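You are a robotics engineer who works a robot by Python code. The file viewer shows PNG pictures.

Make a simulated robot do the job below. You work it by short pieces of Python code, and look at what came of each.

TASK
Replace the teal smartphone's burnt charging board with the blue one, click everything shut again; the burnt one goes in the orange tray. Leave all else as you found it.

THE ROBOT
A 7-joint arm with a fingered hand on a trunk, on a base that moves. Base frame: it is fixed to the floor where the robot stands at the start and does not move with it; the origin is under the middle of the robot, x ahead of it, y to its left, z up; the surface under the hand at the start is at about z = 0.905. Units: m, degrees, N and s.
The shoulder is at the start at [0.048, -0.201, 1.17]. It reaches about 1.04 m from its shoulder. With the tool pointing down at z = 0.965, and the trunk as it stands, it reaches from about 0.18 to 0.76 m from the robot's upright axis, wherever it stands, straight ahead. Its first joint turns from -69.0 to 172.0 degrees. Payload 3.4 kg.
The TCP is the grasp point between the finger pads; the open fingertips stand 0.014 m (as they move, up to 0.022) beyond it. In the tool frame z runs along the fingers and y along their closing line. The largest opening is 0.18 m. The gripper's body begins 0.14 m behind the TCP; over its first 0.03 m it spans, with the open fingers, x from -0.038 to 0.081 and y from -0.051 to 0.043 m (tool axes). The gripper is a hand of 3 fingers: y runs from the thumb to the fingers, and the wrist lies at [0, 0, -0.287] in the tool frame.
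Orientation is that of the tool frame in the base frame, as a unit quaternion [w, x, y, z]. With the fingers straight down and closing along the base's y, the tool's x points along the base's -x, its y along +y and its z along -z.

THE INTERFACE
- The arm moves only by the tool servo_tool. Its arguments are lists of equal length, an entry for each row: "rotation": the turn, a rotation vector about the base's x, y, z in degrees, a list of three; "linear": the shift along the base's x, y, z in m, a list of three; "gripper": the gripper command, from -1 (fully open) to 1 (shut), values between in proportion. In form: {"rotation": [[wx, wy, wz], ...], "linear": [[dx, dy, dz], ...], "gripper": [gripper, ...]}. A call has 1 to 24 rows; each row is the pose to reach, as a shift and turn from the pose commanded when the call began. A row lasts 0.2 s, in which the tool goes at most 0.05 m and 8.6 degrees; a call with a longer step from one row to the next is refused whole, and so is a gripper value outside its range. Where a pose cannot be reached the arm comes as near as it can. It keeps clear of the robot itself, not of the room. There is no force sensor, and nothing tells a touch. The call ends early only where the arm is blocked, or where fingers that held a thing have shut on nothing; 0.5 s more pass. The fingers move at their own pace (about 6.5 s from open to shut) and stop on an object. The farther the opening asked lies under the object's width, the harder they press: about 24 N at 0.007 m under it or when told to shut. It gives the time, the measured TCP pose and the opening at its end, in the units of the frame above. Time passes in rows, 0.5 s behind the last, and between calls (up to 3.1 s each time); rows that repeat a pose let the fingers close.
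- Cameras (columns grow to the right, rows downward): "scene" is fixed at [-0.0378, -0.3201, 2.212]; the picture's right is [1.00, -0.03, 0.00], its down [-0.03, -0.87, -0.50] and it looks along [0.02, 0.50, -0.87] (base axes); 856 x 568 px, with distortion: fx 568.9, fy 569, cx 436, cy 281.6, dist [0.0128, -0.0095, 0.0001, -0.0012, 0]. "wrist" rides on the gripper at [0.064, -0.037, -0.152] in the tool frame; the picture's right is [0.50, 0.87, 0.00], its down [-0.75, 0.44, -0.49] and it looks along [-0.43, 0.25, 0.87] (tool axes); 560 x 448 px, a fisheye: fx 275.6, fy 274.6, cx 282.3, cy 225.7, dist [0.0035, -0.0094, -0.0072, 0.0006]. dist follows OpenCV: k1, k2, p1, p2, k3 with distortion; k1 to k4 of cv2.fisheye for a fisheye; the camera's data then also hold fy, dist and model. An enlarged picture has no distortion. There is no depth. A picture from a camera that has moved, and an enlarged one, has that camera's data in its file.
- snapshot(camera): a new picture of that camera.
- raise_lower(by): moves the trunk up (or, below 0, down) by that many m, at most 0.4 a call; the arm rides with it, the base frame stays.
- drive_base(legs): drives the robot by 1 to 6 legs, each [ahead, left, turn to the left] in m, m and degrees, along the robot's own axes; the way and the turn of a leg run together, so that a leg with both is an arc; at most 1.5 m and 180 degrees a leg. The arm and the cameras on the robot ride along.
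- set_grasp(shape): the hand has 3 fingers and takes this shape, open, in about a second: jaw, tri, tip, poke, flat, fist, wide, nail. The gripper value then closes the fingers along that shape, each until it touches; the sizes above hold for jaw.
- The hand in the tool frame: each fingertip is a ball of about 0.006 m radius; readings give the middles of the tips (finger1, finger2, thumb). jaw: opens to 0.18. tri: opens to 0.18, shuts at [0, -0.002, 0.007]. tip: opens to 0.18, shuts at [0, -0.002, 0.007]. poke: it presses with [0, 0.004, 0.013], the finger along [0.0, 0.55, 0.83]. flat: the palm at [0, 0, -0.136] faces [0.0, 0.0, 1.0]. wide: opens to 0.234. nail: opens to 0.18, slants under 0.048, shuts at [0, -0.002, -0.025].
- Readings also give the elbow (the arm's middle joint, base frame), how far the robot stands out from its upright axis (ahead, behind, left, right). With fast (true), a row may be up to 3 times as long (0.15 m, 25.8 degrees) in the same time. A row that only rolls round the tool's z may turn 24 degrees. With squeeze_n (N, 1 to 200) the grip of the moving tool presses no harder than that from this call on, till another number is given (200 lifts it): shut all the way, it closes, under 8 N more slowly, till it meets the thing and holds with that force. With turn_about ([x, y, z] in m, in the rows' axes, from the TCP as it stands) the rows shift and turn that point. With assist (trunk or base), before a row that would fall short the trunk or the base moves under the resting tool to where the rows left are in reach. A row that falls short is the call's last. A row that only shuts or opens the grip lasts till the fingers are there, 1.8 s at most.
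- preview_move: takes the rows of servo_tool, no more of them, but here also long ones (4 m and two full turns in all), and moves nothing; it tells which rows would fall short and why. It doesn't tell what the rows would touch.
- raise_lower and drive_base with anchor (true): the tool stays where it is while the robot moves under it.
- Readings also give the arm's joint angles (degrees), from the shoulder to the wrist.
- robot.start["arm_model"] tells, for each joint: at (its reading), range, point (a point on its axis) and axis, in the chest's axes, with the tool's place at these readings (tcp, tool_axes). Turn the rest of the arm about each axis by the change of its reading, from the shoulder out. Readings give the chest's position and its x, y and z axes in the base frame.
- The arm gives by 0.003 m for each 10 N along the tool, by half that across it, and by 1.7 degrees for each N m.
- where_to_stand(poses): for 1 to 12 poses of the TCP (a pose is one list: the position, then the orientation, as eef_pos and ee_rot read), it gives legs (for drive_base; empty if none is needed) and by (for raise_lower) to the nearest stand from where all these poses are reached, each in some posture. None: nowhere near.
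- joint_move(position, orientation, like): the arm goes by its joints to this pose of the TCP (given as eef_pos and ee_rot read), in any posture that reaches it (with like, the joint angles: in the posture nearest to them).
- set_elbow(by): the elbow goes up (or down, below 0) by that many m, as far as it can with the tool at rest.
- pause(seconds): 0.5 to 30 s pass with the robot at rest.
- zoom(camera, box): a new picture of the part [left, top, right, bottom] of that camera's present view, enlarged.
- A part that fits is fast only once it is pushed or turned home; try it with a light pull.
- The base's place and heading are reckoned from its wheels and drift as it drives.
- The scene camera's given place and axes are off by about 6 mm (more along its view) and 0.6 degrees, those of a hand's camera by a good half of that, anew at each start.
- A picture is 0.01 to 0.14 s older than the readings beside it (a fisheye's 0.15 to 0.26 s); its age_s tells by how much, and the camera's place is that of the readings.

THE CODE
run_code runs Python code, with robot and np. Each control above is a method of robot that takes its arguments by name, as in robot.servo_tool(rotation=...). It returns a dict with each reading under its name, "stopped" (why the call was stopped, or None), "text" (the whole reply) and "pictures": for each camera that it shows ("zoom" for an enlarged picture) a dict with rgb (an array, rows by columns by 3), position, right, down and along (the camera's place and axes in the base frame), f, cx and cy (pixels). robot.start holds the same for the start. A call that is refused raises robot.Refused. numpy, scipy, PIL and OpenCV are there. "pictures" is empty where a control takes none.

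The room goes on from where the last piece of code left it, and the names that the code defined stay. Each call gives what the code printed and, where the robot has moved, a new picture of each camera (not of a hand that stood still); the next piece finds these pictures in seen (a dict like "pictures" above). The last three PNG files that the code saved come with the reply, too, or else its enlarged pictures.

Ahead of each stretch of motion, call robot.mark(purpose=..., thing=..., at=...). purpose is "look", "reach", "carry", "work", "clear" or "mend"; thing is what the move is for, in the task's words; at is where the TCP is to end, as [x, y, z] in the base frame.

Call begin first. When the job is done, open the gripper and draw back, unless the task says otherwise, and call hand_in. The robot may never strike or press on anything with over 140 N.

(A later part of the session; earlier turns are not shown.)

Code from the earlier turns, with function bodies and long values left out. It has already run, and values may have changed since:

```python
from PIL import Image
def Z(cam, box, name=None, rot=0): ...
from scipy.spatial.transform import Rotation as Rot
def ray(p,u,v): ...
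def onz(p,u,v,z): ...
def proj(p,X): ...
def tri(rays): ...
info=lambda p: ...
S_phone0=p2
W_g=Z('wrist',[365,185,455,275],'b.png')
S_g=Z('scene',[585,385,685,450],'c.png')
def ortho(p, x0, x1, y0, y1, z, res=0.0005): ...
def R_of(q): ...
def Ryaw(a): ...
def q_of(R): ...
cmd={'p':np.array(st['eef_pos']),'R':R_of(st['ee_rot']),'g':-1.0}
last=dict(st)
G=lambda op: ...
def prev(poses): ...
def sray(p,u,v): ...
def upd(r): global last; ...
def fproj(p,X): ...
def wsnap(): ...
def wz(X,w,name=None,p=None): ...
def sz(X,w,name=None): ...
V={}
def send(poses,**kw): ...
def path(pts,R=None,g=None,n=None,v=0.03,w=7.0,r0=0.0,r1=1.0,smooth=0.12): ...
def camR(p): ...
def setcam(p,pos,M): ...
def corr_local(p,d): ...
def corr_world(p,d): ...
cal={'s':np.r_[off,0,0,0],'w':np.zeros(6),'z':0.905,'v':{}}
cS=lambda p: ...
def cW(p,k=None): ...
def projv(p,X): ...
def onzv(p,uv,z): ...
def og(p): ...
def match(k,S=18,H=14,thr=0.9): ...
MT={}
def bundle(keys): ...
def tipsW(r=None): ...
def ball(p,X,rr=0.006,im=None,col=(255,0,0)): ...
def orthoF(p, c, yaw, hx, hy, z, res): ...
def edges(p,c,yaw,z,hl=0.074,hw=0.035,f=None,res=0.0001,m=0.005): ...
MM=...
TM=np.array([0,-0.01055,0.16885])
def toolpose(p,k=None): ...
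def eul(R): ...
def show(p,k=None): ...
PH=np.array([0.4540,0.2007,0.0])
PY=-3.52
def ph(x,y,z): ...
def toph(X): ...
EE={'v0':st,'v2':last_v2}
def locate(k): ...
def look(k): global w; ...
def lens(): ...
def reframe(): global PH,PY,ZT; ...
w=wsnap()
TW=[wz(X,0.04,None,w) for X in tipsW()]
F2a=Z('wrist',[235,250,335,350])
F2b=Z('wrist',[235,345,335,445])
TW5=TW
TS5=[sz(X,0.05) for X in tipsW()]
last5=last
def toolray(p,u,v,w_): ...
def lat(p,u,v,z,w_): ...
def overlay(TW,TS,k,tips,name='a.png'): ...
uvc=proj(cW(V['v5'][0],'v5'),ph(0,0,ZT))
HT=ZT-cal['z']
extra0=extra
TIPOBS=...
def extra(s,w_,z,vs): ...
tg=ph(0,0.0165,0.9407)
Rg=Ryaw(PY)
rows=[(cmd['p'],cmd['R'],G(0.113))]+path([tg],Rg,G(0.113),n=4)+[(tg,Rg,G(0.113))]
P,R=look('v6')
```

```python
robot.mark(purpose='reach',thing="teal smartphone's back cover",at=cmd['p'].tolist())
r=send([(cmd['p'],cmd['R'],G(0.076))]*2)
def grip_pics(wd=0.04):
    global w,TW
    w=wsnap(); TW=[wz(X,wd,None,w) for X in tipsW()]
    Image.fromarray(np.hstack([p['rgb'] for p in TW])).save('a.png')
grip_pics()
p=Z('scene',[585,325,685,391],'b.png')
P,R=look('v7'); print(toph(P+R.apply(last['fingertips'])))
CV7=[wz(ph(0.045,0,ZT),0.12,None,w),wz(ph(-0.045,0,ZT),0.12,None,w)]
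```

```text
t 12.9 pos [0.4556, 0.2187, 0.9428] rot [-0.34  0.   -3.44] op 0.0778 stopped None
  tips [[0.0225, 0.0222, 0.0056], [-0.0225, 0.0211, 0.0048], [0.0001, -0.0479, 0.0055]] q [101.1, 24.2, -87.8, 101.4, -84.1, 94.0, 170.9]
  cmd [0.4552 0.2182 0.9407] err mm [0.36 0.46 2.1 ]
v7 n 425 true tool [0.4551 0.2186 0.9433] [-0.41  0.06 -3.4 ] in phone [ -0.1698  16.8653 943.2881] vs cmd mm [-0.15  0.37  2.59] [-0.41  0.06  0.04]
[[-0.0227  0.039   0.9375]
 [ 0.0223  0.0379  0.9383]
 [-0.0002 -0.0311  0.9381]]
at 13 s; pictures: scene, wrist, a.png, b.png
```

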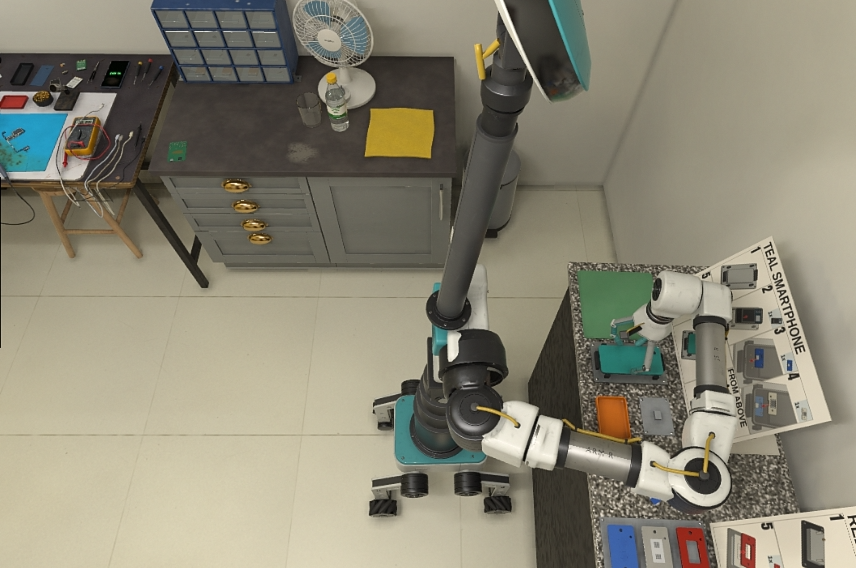

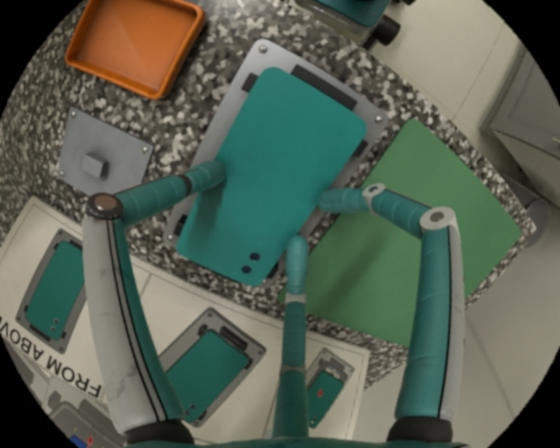

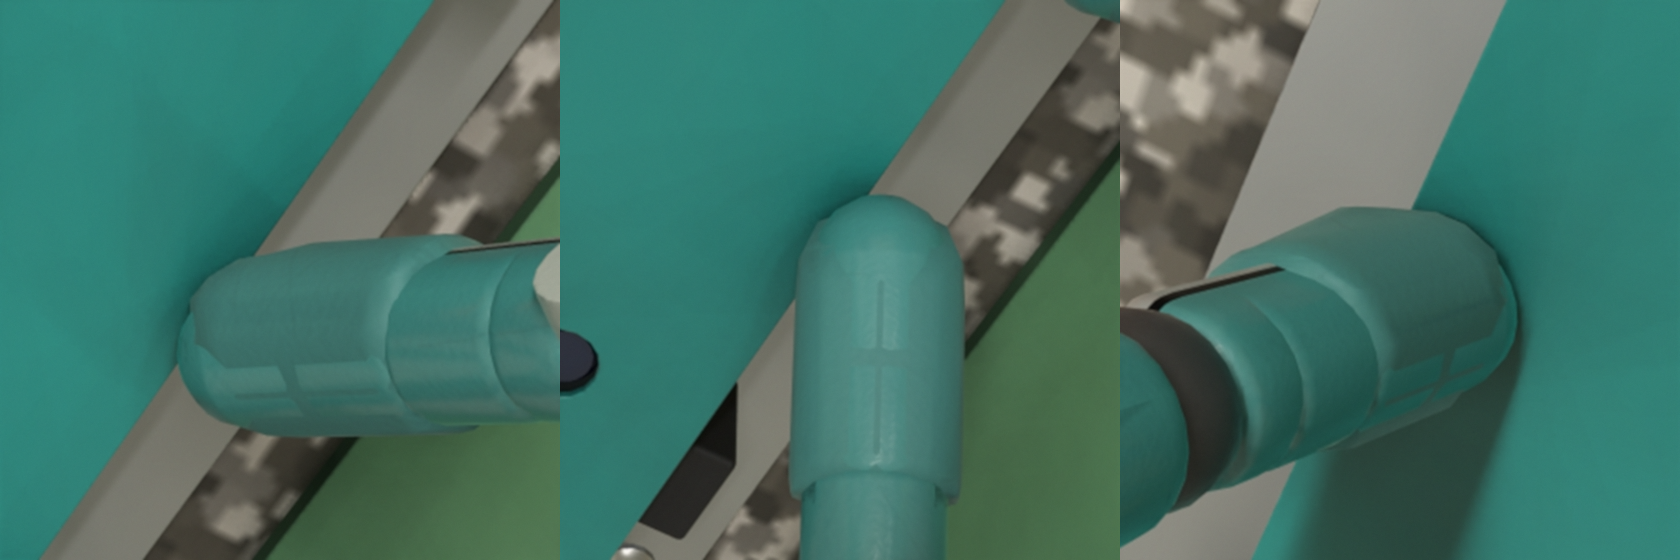

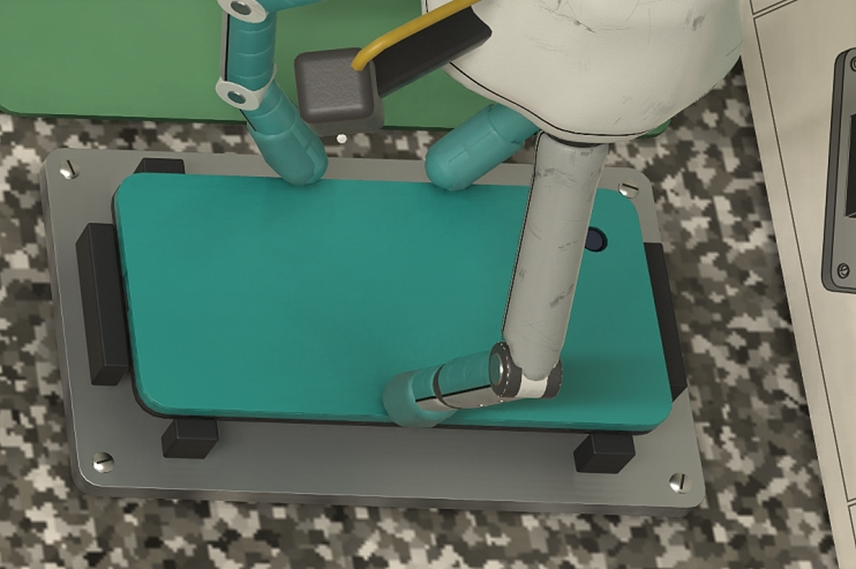

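```python
S7=Z('scene',[585,335,675,390])
Image.fromarray(np.vstack([S_phone0['rgb'],S7['rgb']])).save('a.png')
for q in CV7: print(edges(cW(q,'v7'),PH,PY,ZT))
print(edges(cS(S7),PH,PY,ZT)); print(edges(cS(S_phone0),PH,PY,ZT))
for q in V['v2'][:2]: print(edges(cW(q,'v2'),PH,PY,ZT))
L7=wz(ph(0.055,0.02,ZT),0.05,None,w)
Image.fromarray(np.hstack([L7['rgb'],CV7[0]['rgb'],CV7[1]['rgb']])).save('b.png')
TW7=TW; TS7=[sz(X,0.05) for X in tipsW()]; last7=last
overlay(TW7,TS7,'v7',last['fingertips'],'c.png')
```

```text
{'L': array([ nan,  nan, 35. ,  nan, 35.5]), 'R': array([ nan,  nan,  nan,  nan, -37.]), 'T': array([74.2, 73.9, 73.4]), 'B': array([nan, nan, nan])}
{'L': array([34.9,  nan, 34.9,  nan,  nan]), 'R': array([-36.4, -36.4,   nan,   nan, -37.2]), 'T': array([nan, nan, nan]), 'B': array([-74.5, -74.5, -74.1])}
{'L': array([35., nan, 35., nan, 35.]), 'R': array([-37.8, -37.8, -37.4,   nan, -38. ]), 'T': array([73.6, 73.5, 73.1]), 'B': array([-75.3, -75.1, -75.2])}
{'L': array([35.4, 35.4, 35.5, 35.5, 35.4]), 'R': array([-37.8, -37.8, -37.8, -37.7, -37.8]), 'T': array([73.3, 73.4, 73. ]), 'B': array([-75.4, -75.2, -75.2])}
{'L': array([ nan,  nan, 35.5, 35.5, 35.5]), 'R': array([  nan,   nan, -35.9, -35.9, -35.9]), 'T': array([73.5, 73.5, 73.2]), 'B': array([nan, nan, nan])}
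{'L': array([35.3, 35.4,  nan,  nan,  nan]), 'R': array([-35.9, -35.9, -35.9, -35.9,   nan]), 'T': array([nan, nan, nan]), 'B': array([-74.4, -74.5, -74. ])}
at 13 s; pictures: a.png, b.png, c.png
```

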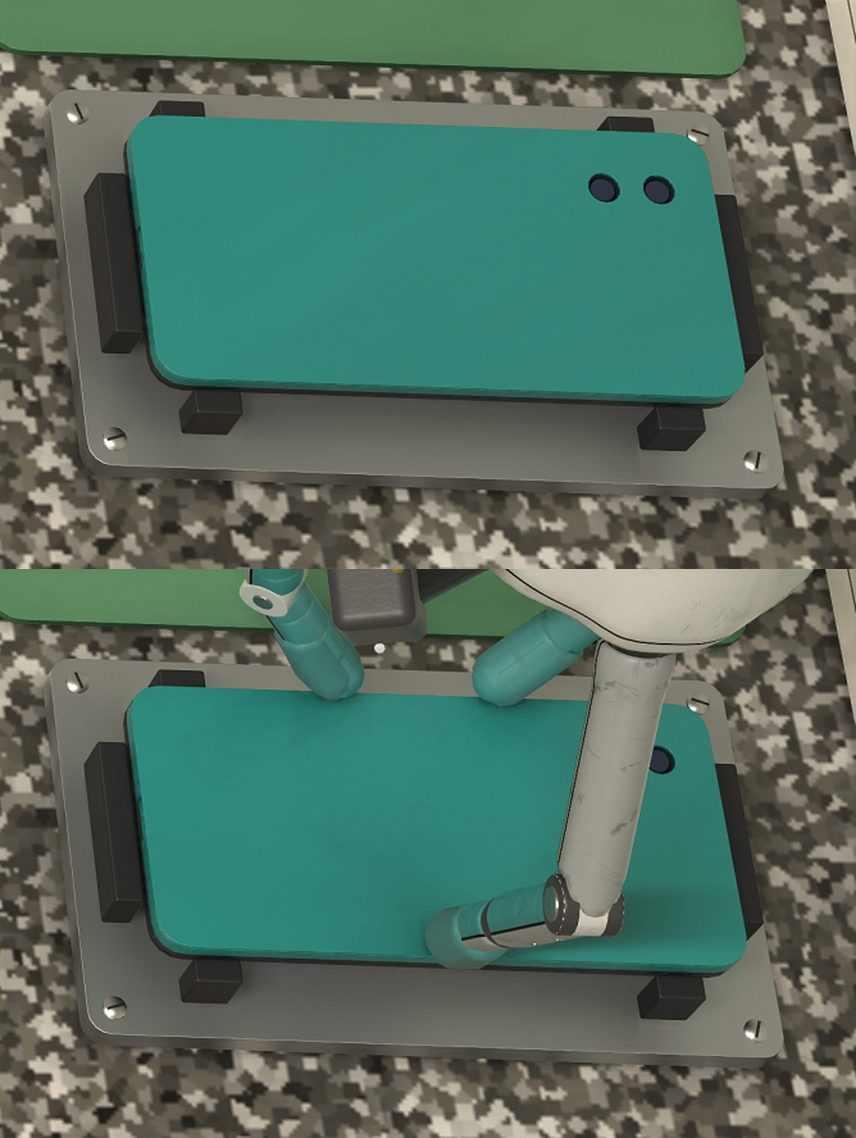

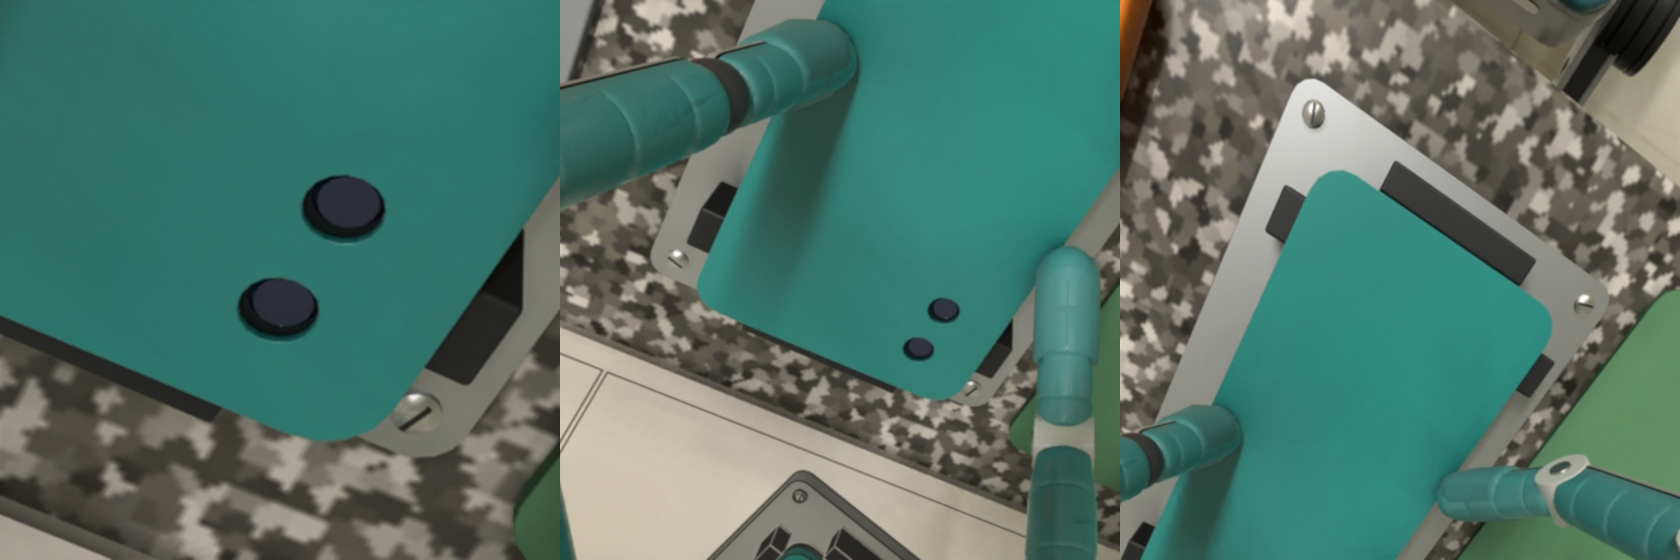

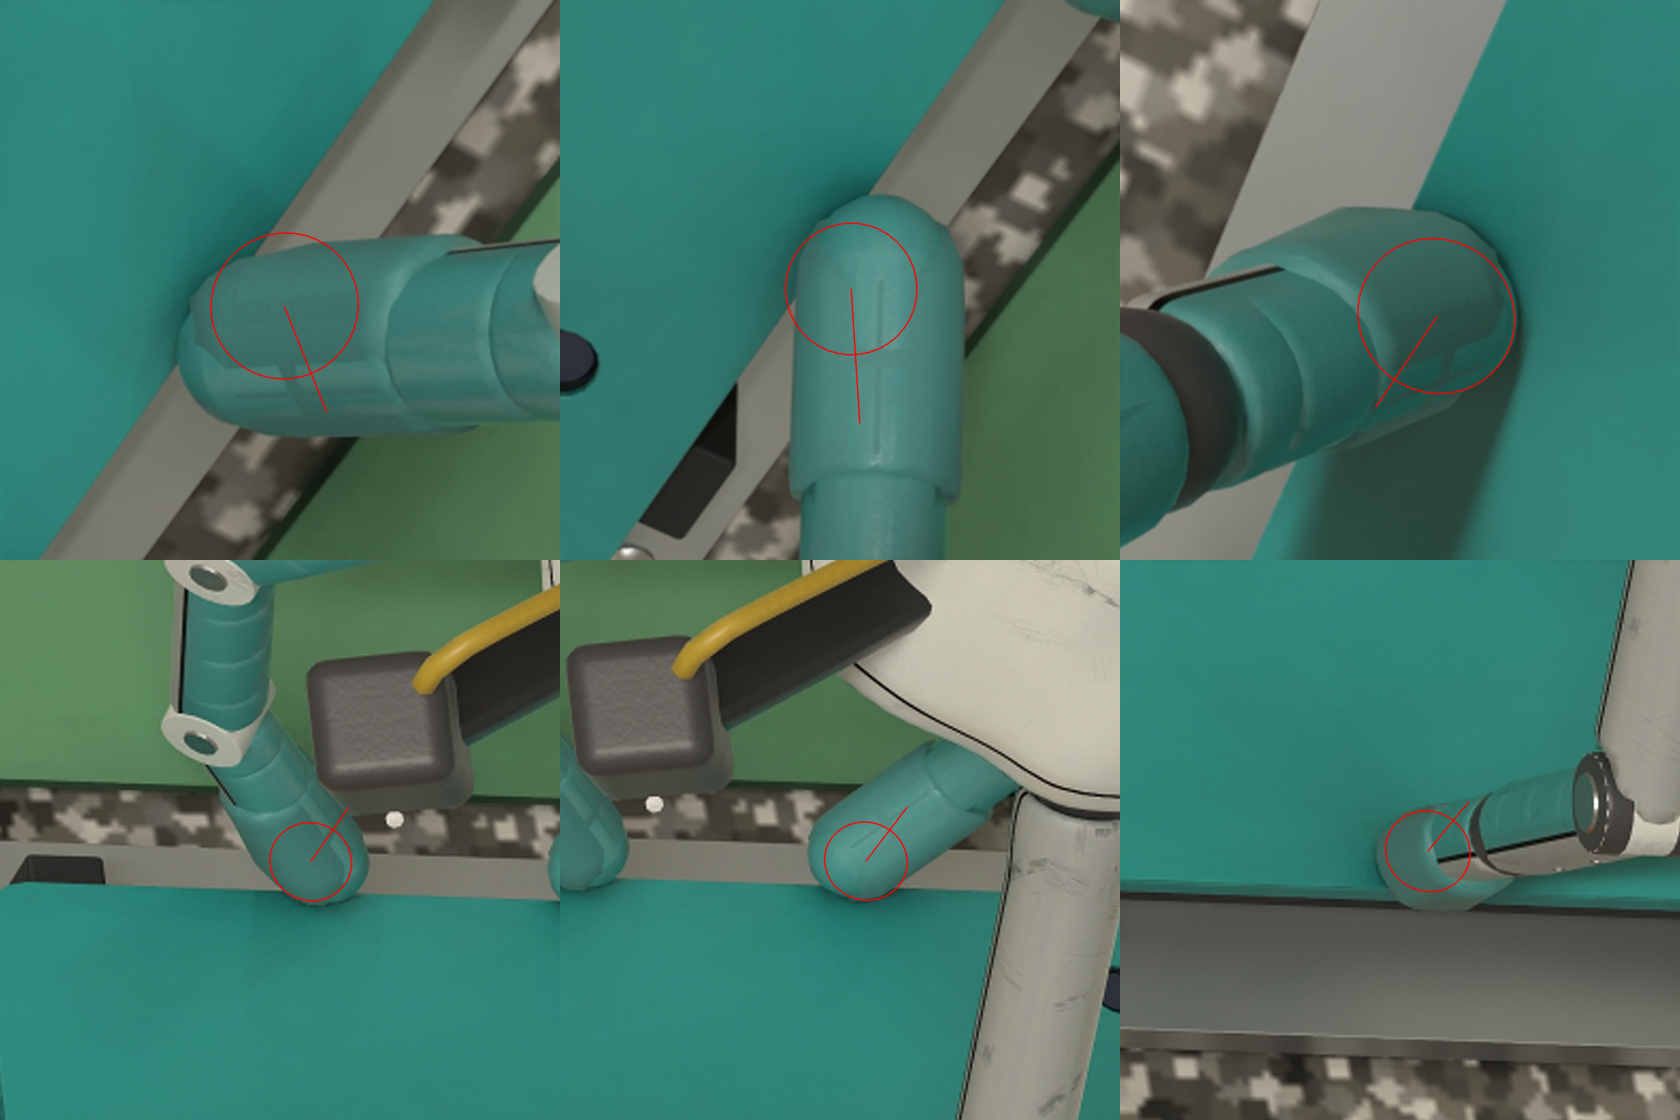

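```python
extra1=extra
def extra(s,w_,z,vs): return extra1(s,w_,z,vs)+[(z-0.9048)/0.0004]
bundle(['v0','v1','v2','v3','v5','v6']); reframe()
def refit_phone():
    global PH,PY,ZT
    for it in range(2):
        e1,e2=[edges(cW(q,'v2'),PH,PY,ZT) for q in V['v2'][:2]]; es=edges(cS(S_phone0),PH,PY,ZT); ev=edges(cW(V['v1'][0],'v1'),PH,PY,ZT)
        L=np.nanmean(np.r_[e1['L'],e2['L']]); Rr=np.nanmean(np.r_[e1['R'],e2['R']]); T=np.nanmean(e1['T'][:2]); B=np.nanmean(e2['B'][:2])
        print(L,Rr,T,B,np.nanmean(es['L']),np.nanmean(ev['L']),e1['L'],e2['L'])
        PH=ph((T+B)/2000,(L+Rr)/2000,0)
refit_phone(); print(PH,PY,ZT)
P6,R6=toolpose(V['v6'][0],'v6'); print(P6,eul(R6),cmd['p']); cmd['p']=P6.copy()
tg=ph(0,0.021,ZT-0.0026+0.007)
robot.mark(purpose='mend',thing="teal smartphone's back cover",at=tg.tolist())
r=send(path([tg+[0,0,0.014]],None,G(0.13),n=3))
upd(robot.set_grasp(shape='jaw')); cmd['g']=-1.0
r=send(path([tg],None,G(0.126),n=10),squeeze_n=14)
P,R=look('v8'); print(toph(P+R.apply(last['fingertips'])))
grip_pics(); p=Z('scene',[585,325,685,391],'b.png')
```

```text
scene [ 0.68  2.09 -3.34  0.29 -0.44  0.37] [2.02 2.01 3.35 0.01 0.01 0.16]
wrist [-1.92 -2.41 -1.68 -0.09  0.34  0.07] [0.31 0.27 0.65 0.03 0.08 0.14]
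z 0.905164992022323 0.0003673542829364846
v0 [-0.1   0.31 -0.49  0.05 -0.07  0.06] 810 med res mm 0.11932881513669931
v1 [ 0.15 -4.4  -0.7   0.03  0.03  0.  ] 615 med res mm 0.056793681339204656
v2 [-0.8   0.93 -0.77 -0.01  0.06  0.05] 371 med res mm 0.06836956386309957
v3 [ 0.84 -1.32  1.55  0.05  0.04  0.02] 411 med res mm 0.07222321138441058
v5 [ 0.37 -0.24  0.63 -0.02 -0.01  0.01] 402 med res mm 0.09090614541761832
v6 [-0.46 -0.25 -0.5  -0.02 -0.03 -0.1 ] 421 med res mm 0.0758063762049456
PH [0.4548 0.2019 0.    ] -3.4230228228801747 0.9336865498611213 0.905164992022323
35.46 -36.0 73.55 -74.6 35.480000000000004 35.45 [ nan  nan 35.5 35.5 35.5] [35.4 35.4  nan  nan  nan]
35.739999999999995 -35.7 74.05 -74.1 35.739999999999995 35.8 [ nan  nan 35.8 35.8 35.8] [35.6 35.7  nan  nan  nan]
[0.4543 0.2017 0.    ] -3.4230228228801747 0.9336865498611213
[0.4551 0.218  0.9403] [-0.15  0.11 -3.3 ] [0.4552 0.2182 0.9407]
t 14.8 pos [0.4557, 0.2237, 0.9525] rot [-0.11  0.23 -3.32] op 0.1299 stopped None
  tips [[0.0615, 0.035, 0.0066], [-0.0624, 0.0356, 0.0069], [-0.0002, -0.0701, 0.0066]] q [101.7, 23.6, -87.2, 100.9, -83.3, 94.4, 171.1]
  cmd [0.4555 0.2226 0.9521] err mm [0.18 1.09 0.41]
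t 15.7 pos [0.4557, 0.2239, 0.9526] rot [-0.11  0.23 -3.32] op 0.1799 stopped None
  tips [[0.0831, 0.0474, 0.0063], [-0.0835, 0.048, 0.0067], [-0.0002, -0.0963, 0.0073]] q [101.7, 23.6, -87.2, 100.9, -83.3, 94.4, 171.1]
t 19.1 pos [0.4572, 0.2221, 0.9381] rot [-0.11  0.23 -3.32] op 0.1272 stopped None
  tips [[0.0603, 0.0356, 0.0084], [-0.0599, 0.0341, 0.0067], [-0.0002, -0.0691, 0.0073]] q [100.6, 23.8, -87.9, 101.2, -84.6, 93.5, 171.0]
  cmd [0.4555 0.2226 0.9381] err mm [ 1.68 -0.51  0.01]
v8 n 398 true tool [0.4561 0.2229 0.9381] [-0.14  0.08 -3.32] in phone [  0.5855  21.2798 938.094 ] vs cmd mm [0.6  0.24 0.01] [-0.14  0.08  0.12]
[[-0.0598  0.0568  0.9297]
 [ 0.0604  0.0555  0.9312]
 [ 0.0009 -0.0478  0.931 ]]
at 19 s; pictures: scene, wrist, a.png, b.png
```

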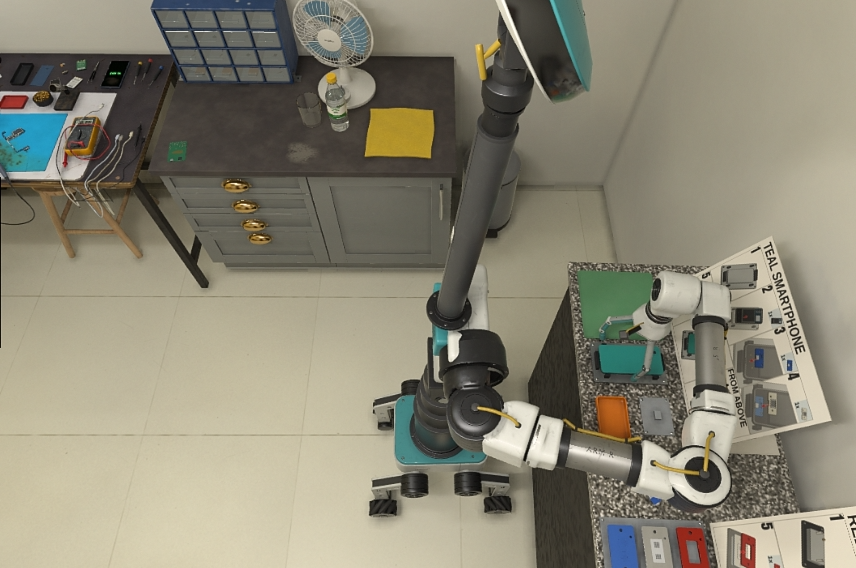

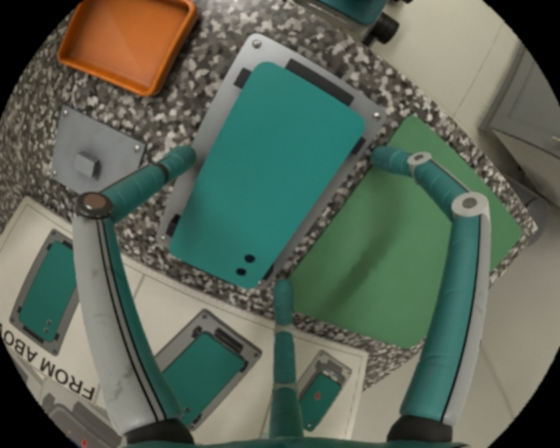

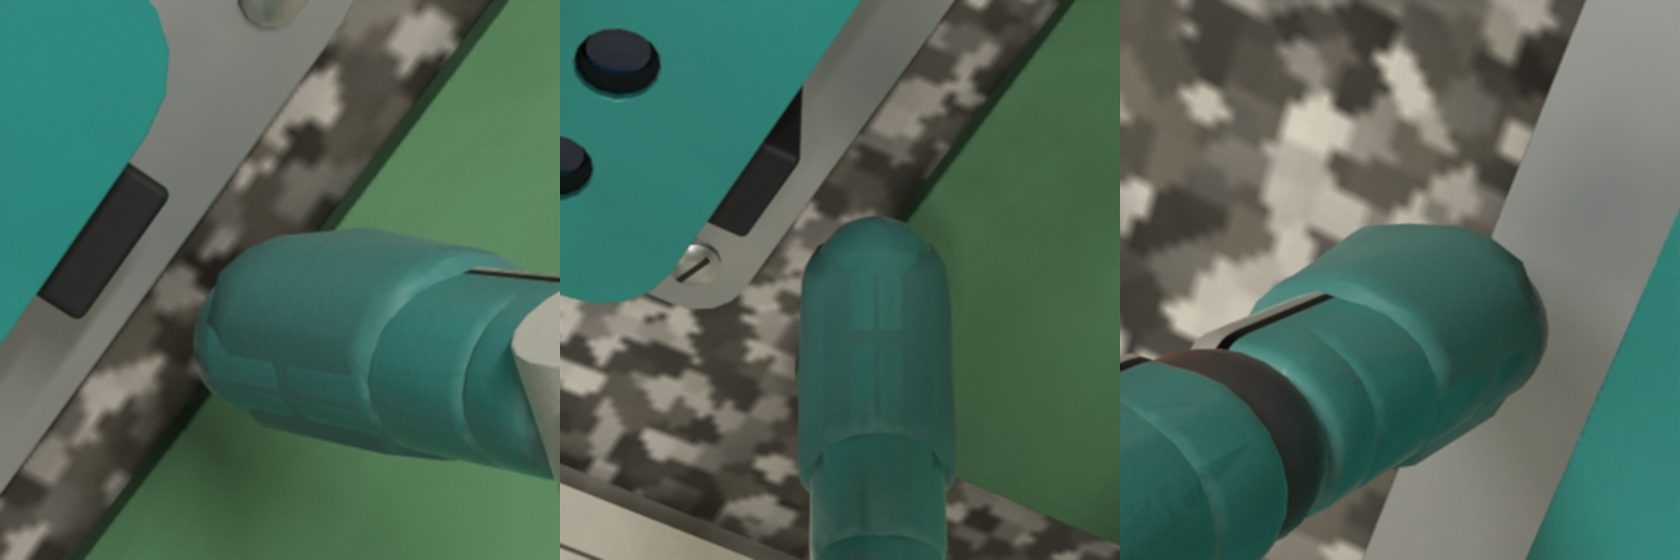

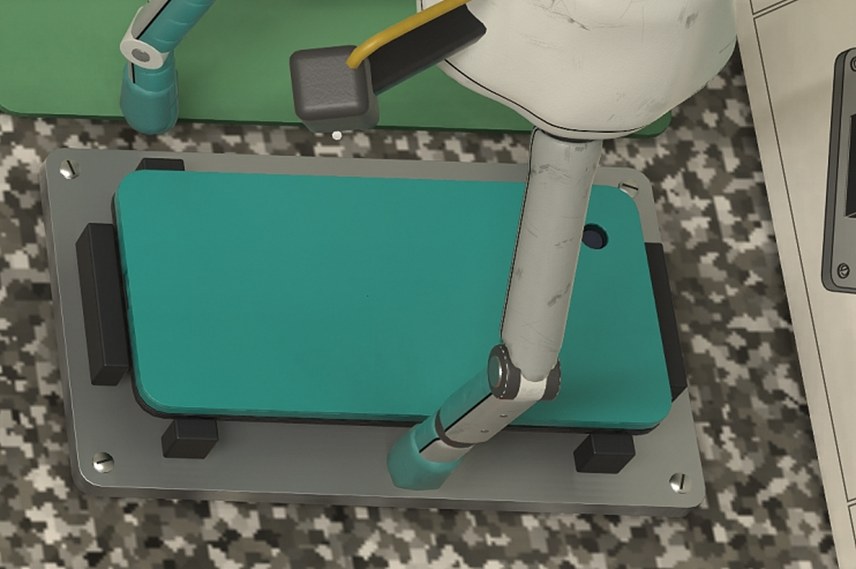

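```python
S8=Z('scene',[585,335,675,390])
Image.fromarray(np.vstack([S_phone0['rgb'],S8['rgb']])).save('a.png')
CV8=[wz(ph(0.045,0,ZT),0.12,None,w),wz(ph(-0.045,0,ZT),0.12,None,w)]
for dz in (0,0.001,0.0015):
    print(dz)
    for q in CV8: print(edges(cW(q,'v8'),PH,PY,ZT+dz))
    print(edges(cS(S8),PH,PY,ZT+dz))
print('ref',edges(cS(S_phone0),PH,PY,ZT))
```

```text
0
{'L': array([ nan,  nan, 36.1, 36.1, 36.2]), 'R': array([  nan,   nan, -36. , -35.7, -36.3]), 'T': array([75. , 75. , 74.8]), 'B': array([nan, nan, nan])}
{'L': array([36., 36., 36., nan, nan]), 'R': array([-35.9, -35.9, -35.9, -35.6, -36.6]), 'T': array([nan, nan, nan]), 'B': array([-74.2, -74.2, -74. ])}
{'L': array([36.1, 36.3, 36.3, 36.3, 36.4]), 'R': array([-37.2, -37.2, -36.1, -31.1, -37.4]), 'T': array([74.3, 74.3, 73.9]), 'B': array([-74.8, -74.6, -74.6])}
0.001
{'L': array([ nan,  nan, 35.7, 35.8, 36. ]), 'R': array([  nan,   nan, -35.8, -35.6, -36.2]), 'T': array([74.1, 74.1, 73.9]), 'B': array([nan, nan, nan])}
{'L': array([35.6, 35.7, 35.7,  nan,  nan]), 'R': array([-35.8, -35.8, -35.8, -35.5, -36.5]), 'T': array([nan, nan, nan]), 'B': array([-74.1, -74.2, -73.9])}
{'L': array([35.7, 35.8, 35.8, 35.8, 35.9]), 'R': array([-37.7, -37.6, -36.5, -31.2, -37.8]), 'T': array([73.9, 73.9, 73.5]), 'B': array([-75.1, -74.9, -74.8])}
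0.0015
{'L': array([ nan,  nan, 35.6, 35.6, 36. ]), 'R': array([  nan,   nan, -35.8, -35.5, -36.1]), 'T': array([73.7, 73.7, 73.4]), 'B': array([nan, nan, nan])}
{'L': array([35.5, 35.5, 35.5,  nan,  nan]), 'R': array([-35.7, -35.8, -35.8, -35.4, -36.4]), 'T': array([nan, nan, nan]), 'B': array([-74.1, -74.1, -73.8])}
{'L': array([35.5, 35.6, 35.6, 35.6, 35.7]), 'R': array([-37.9, -37.9, -36.8, -31.3, -38.1]), 'T': array([73.7, 73.7, 73.3]), 'B': array([-75.3, -75.1, -75. ])}
ref {'L': array([35.7, 35.7, 35.7, 35.7, 35.7]), 'R': array([-37.6, -37.6, -37.7, -37.5, -37.6]), 'T': array([73.9, 73.9, 73.6]), 'B': array([-75. , -74.8, -74.9])}
at 19 s; pictures: a.png
```

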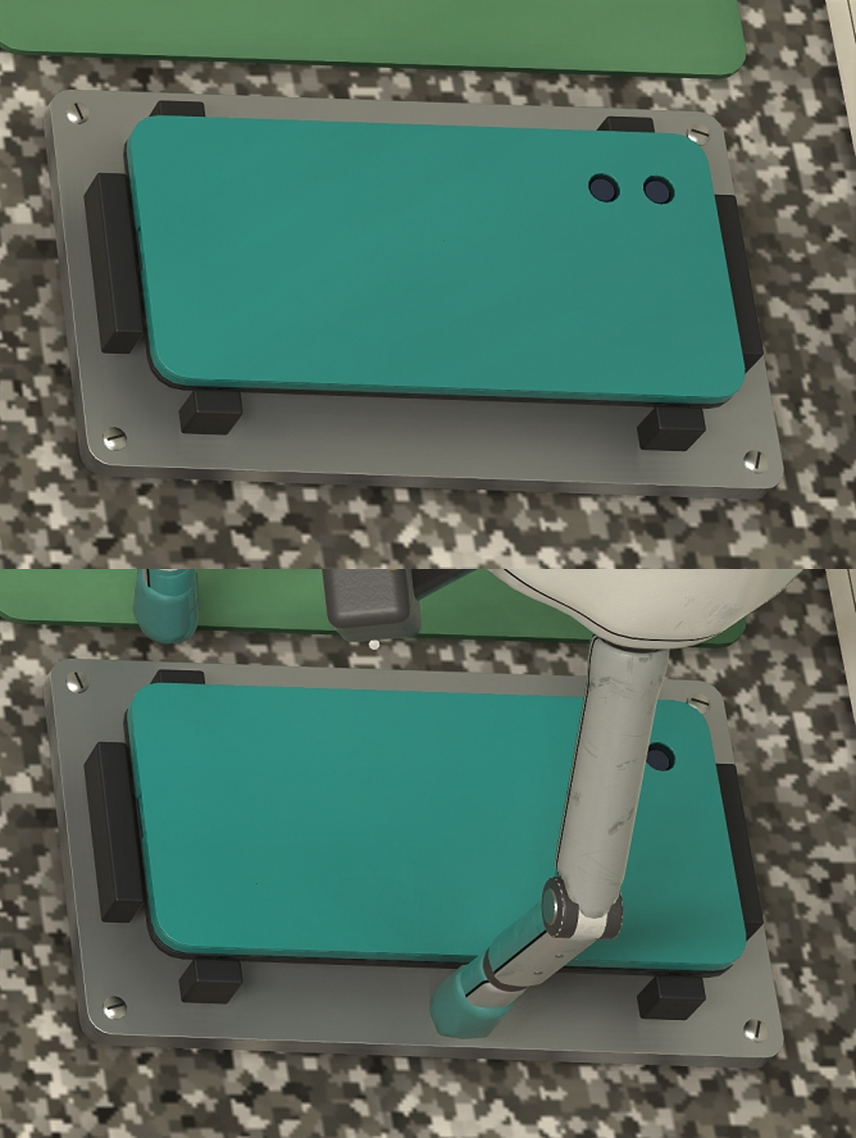

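```python
tg=cmd['p']+[-0.0005,0,0.001]
robot.mark(purpose='reach',thing="teal smartphone's back cover",at=tg.tolist())
r=send([(tg,cmd['R'],G(0.118)),(tg,cmd['R'],G(0.04))]+[(tg,cmd['R'],G(0.04))]*2,squeeze_n=8)
P,R=look('v9'); print(toph(P+R.apply(last['fingertips'])))
grip_pics(); p=Z('scene',[585,325,685,391],'b.png')
```

```text
t 21.4 pos [0.4553, 0.2229, 0.9394] rot [-0.23  0.11 -3.32] op 0.0812 stopped None
  tips [[0.0249, 0.0179, 0.0067], [-0.0262, 0.0175, 0.0062], [0.0006, -0.062, 0.0069]] q [100.7, 23.8, -87.9, 101.4, -84.5, 93.5, 171.2]
  cmd [0.455  0.2226 0.9391] err mm [0.28 0.29 0.31]
v9 n 408 true tool [0.4551 0.2234 0.939 ] [-0.13  0.09 -3.33] in phone [ -0.4555  21.7694 938.9535] vs cmd mm [ 0.09  0.8  -0.13] [-0.13  0.09  0.11]
[[-0.0254  0.0396  0.9322]
 [ 0.0257  0.0393  0.9327]
 [-0.001  -0.0402  0.9322]]
at 21 s; pictures: scene, wrist, a.png, b.png
```

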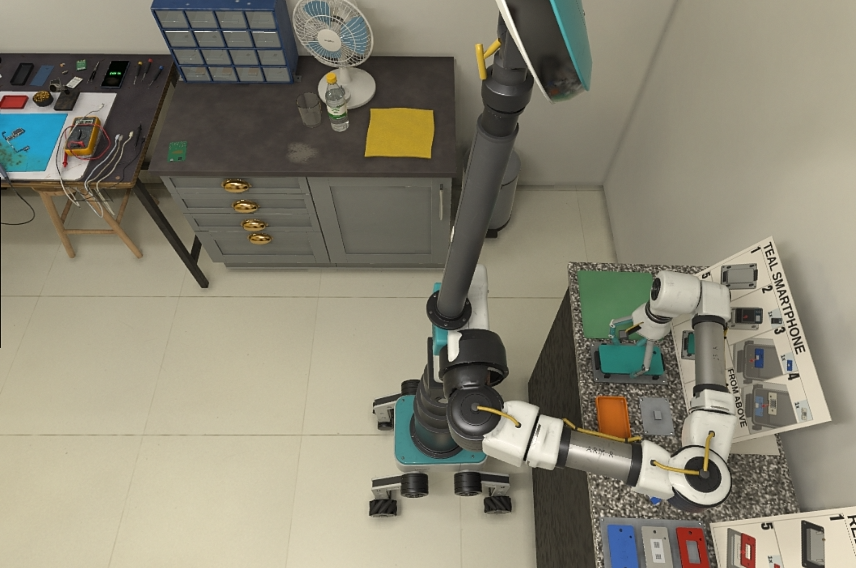

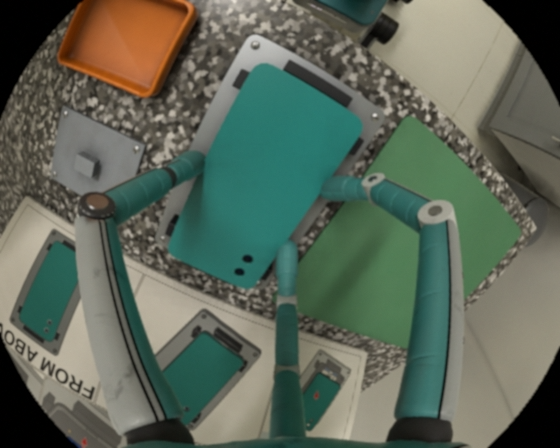

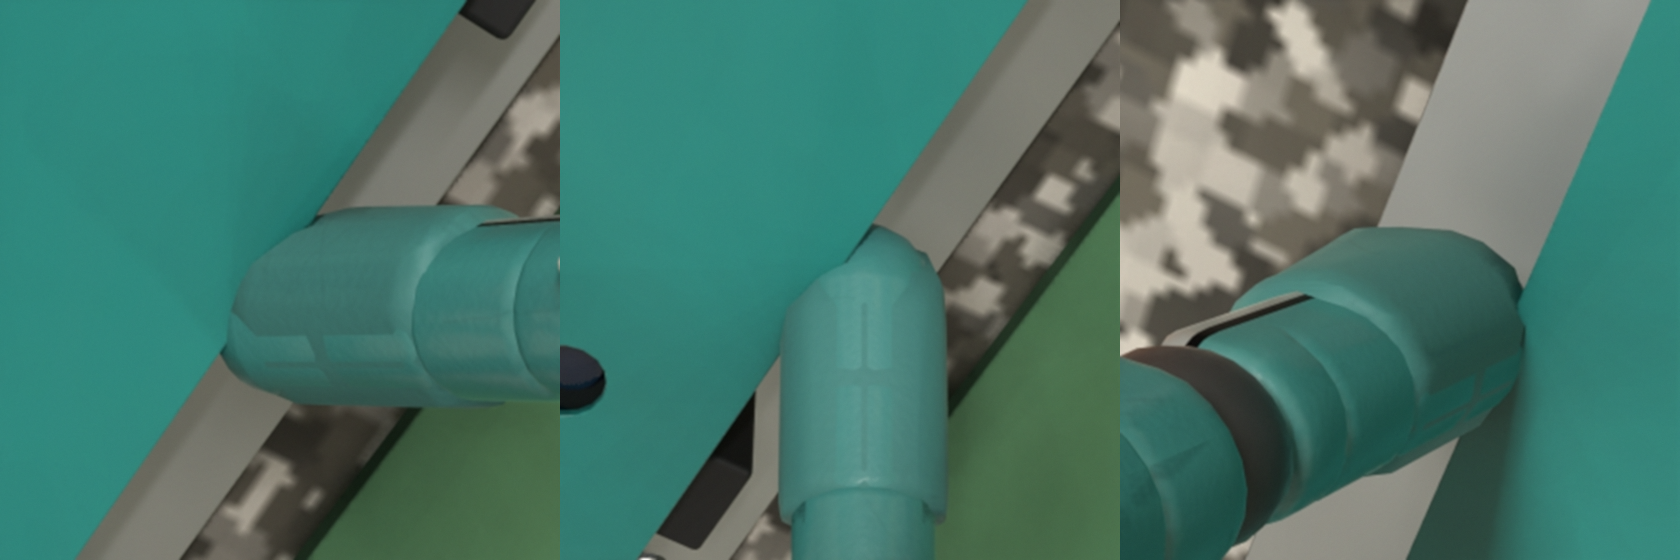

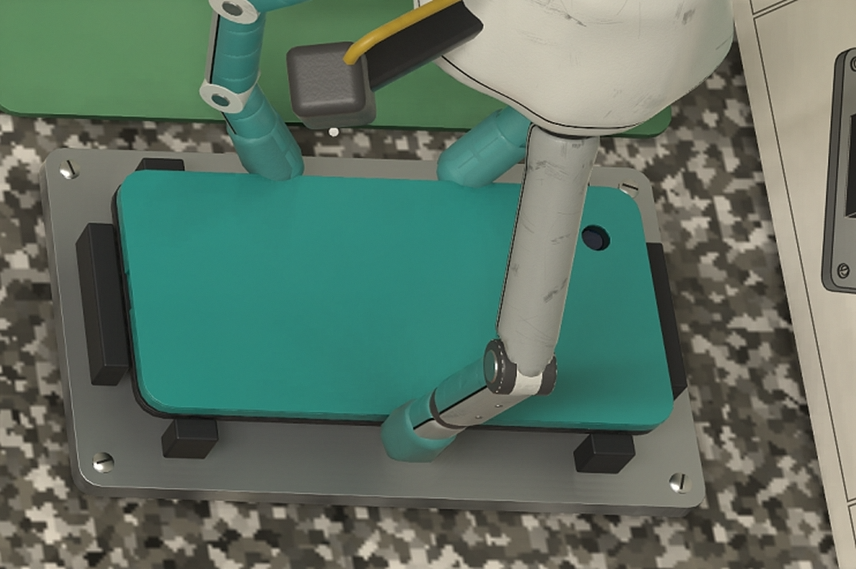

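```python
robot.mark(purpose='carry',thing="teal smartphone's back cover",at=[0.470,0.41,0.921])
r=send(path([cmd['p']+[0,0,0.025]],n=6))
grip_pics(); p=Z('scene',[585,315,695,391],'b.png')
```

```text
t 23.0 pos [0.456, 0.2228, 0.9636] rot [-0.11  0.23 -3.32] op 0.0817 stopped None
  tips [[0.0258, 0.0164, 0.0071], [-0.0274, 0.0154, 0.0061], [0.0004, -0.0634, 0.0071]] q [102.5, 23.6, -86.5, 100.5, -82.4, 95.4, 170.9]
  cmd [0.455  0.2226 0.9641] err mm [ 0.98  0.19 -0.49]
at 23 s; pictures: scene, wrist, a.png, b.png
```

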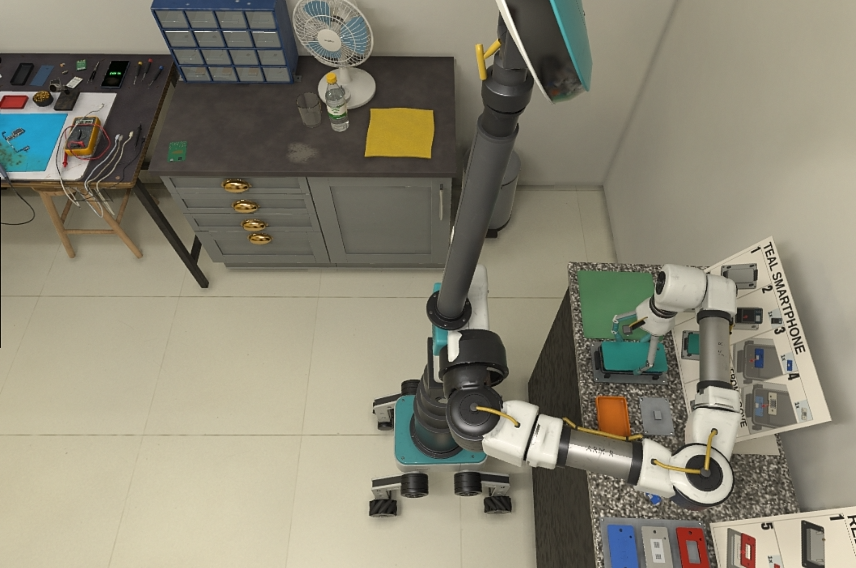

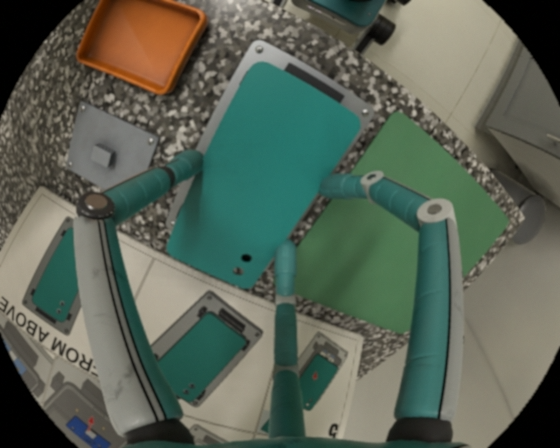

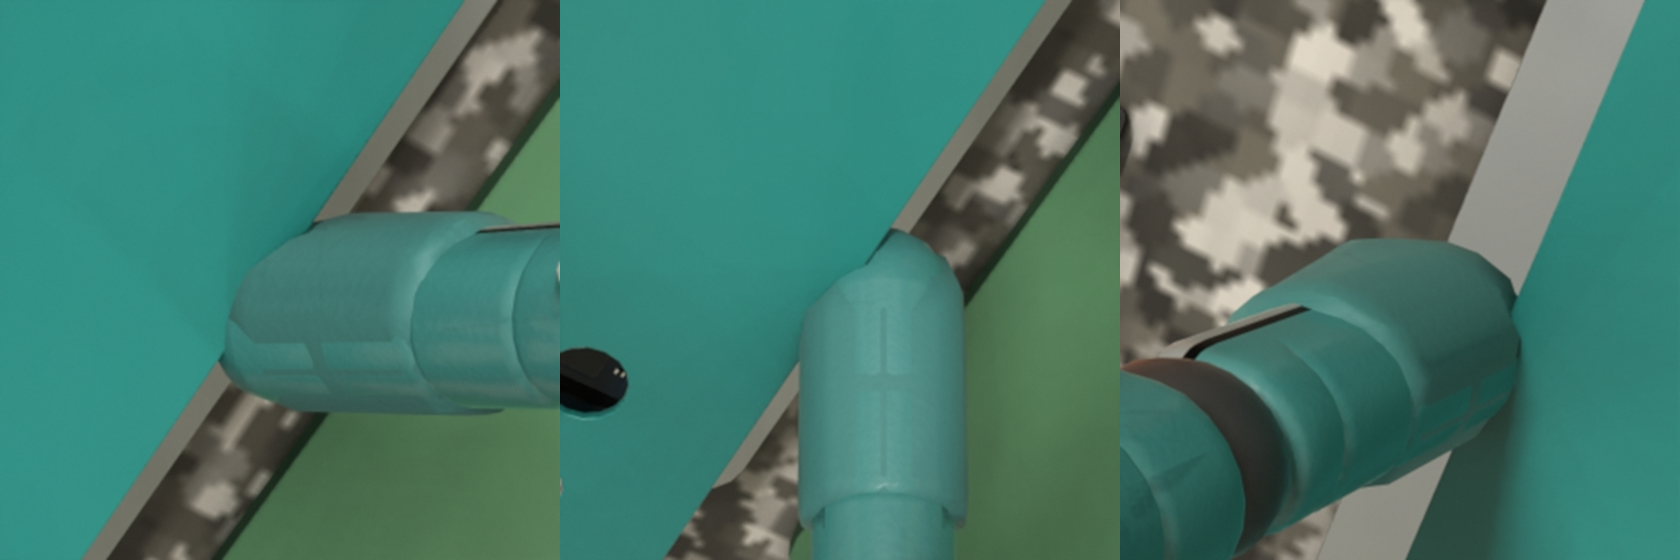

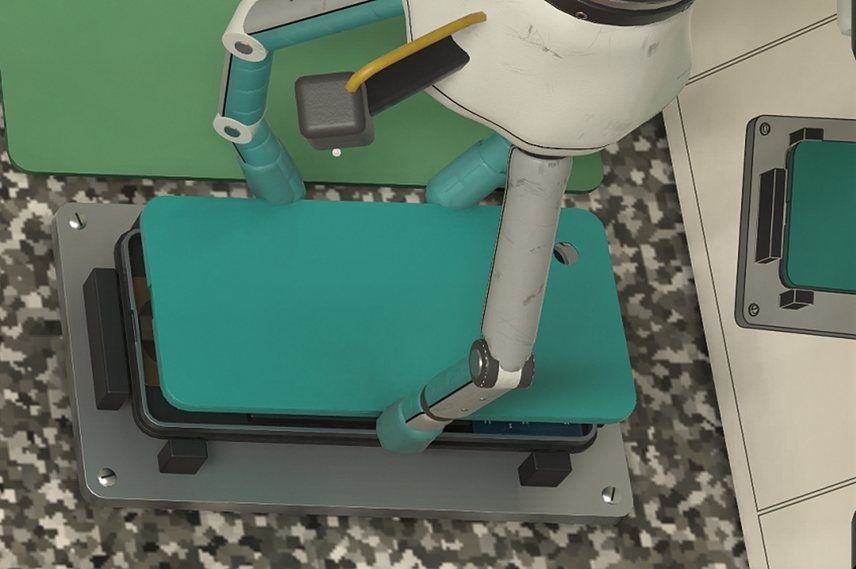

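```python
a=cW(V['v1'][2],'v1'); s=cS(S_g); b=cW(V['v6'][3],'v6'); g0=cW(W_g,'v0')
BL=[]
for pa,ps,pb,p0 in [((288,272),(603,297),(14,123),(286,270)),((359,322),(593,225),(121,171),(342,309)),((328,371),(646,227),(106,225),(300,349)),((256,323),(655,299),(7,178),(244,311))]:
    X,e=tri([ray(a,*pa),ray(s,*ps),ray(b,*pb),ray(g0,*p0)]); BL.append(X); print(X,np.round(np.array(e)*1000,2))
BL=np.array(BL); print('block',BL.mean(0))
print('plate corner',tri([ray(a,69,326),ray(s,768,437),ray(g0,50,301)]))
print('screw',tri([ray(a,229,97),ray(s,529,408),ray(g0,258,124)]))
P,R=look('v10')
Tr=wz([0.396,0.07,0.91],0.14,'a.png',w)
for z in (0.915,0.918,0.921):
    o=[orthoF(p,[0.44,0.07],PY,0.1,0.08,z,0.0004) for p in (cW(Tr,'v10'),s)]
    if z==0.915: oo=[]
    oo.append(np.vstack(o))
Image.fromarray(np.hstack(oo)).save('b.png')
CV10=[wz(ph(0.045,0,ZT+0.026),0.12,None,w),wz(ph(-0.045,0,ZT+0.026),0.12,None,w)]; S10=Z('scene',[585,325,695,385])
for dz in (0.025,0.026):
    print(dz)
    for q in CV10: print(edges(cW(q,'v10'),PH,PY,ZT+dz))
    print(edges(cS(S10),PH,PY,ZT+dz))
```

```text
[0.4889 0.0601 0.9176] [0.4  0.3  0.23 0.11]
[0.4904 0.08   0.917 ] [0.28 0.17 0.28 0.26]
[0.5038 0.079  0.918 ] [0.36 0.68 0.28 0.18]
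[0.5024 0.0593 0.9177] [0.43 0.38 0.29 0.07]
block [0.4964 0.0696 0.9176]
plate corner (array([0.5273, 0.0232, 0.9088]), [np.float64(0.00020219163305844969), np.float64(0.0008898267431310366), np.float64(0.0006936389403936032)])
screw (array([0.4652, 0.0325, 0.9099]), [np.float64(2.3837010717561945e-05), np.float64(0.00012289330216298772), np.float64(0.00012526247126329497)])
v10 n 478 true tool [0.4556 0.2231 0.9636] [-0.13  0.08 -3.32] in phone [  0.0717  21.4531 963.5675] vs cmd mm [ 0.6   0.45 -0.52] [-0.13  0.08  0.12]
0.025
{'L': array([ nan,  nan, 34.1,  nan,  nan]), 'R': array([  nan,   nan,   nan, -37.7, -38.1]), 'T': array([75.6, 75.3, 75.2]), 'B': array([nan, nan, nan])}
{'L': array([33.8, 33.8, 34. ,  nan,  nan]), 'R': array([-38.1, -37.9,   nan, -37.6, -38.2]), 'T': array([nan, nan, nan]), 'B': array([-73.2, -73.4, -73.2])}
{'L': array([34.1, 34.2, 34.3,  nan, 34.4]), 'R': array([nan, nan, nan, nan, nan]), 'T': array([75.1, 75.1, 74.8]), 'B': array([-73.7, -73.6, -74.5])}
0.026
{'L': array([ nan,  nan, 33.8,  nan,  nan]), 'R': array([  nan,   nan,   nan, -37.5, -38. ]), 'T': array([74.7, 74.4, 74.4]), 'B': array([nan, nan, nan])}
{'L': array([33.5, 33.6, 33.7,  nan,  nan]), 'R': array([-37.9, -37.8,   nan, -37.5, -38.1]), 'T': array([nan, nan, nan]), 'B': array([-73.2, -73.3, -73.1])}
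{'L': array([33.6, 33.8, 33.8,  nan,  nan]), 'R': array([nan, nan, nan, nan, nan]), 'T': array([74.8, 74.6, 74.4]), 'B': array([-74.5, -74. , -74.1])}
at 23 s; pictures: a.png, b.png
```

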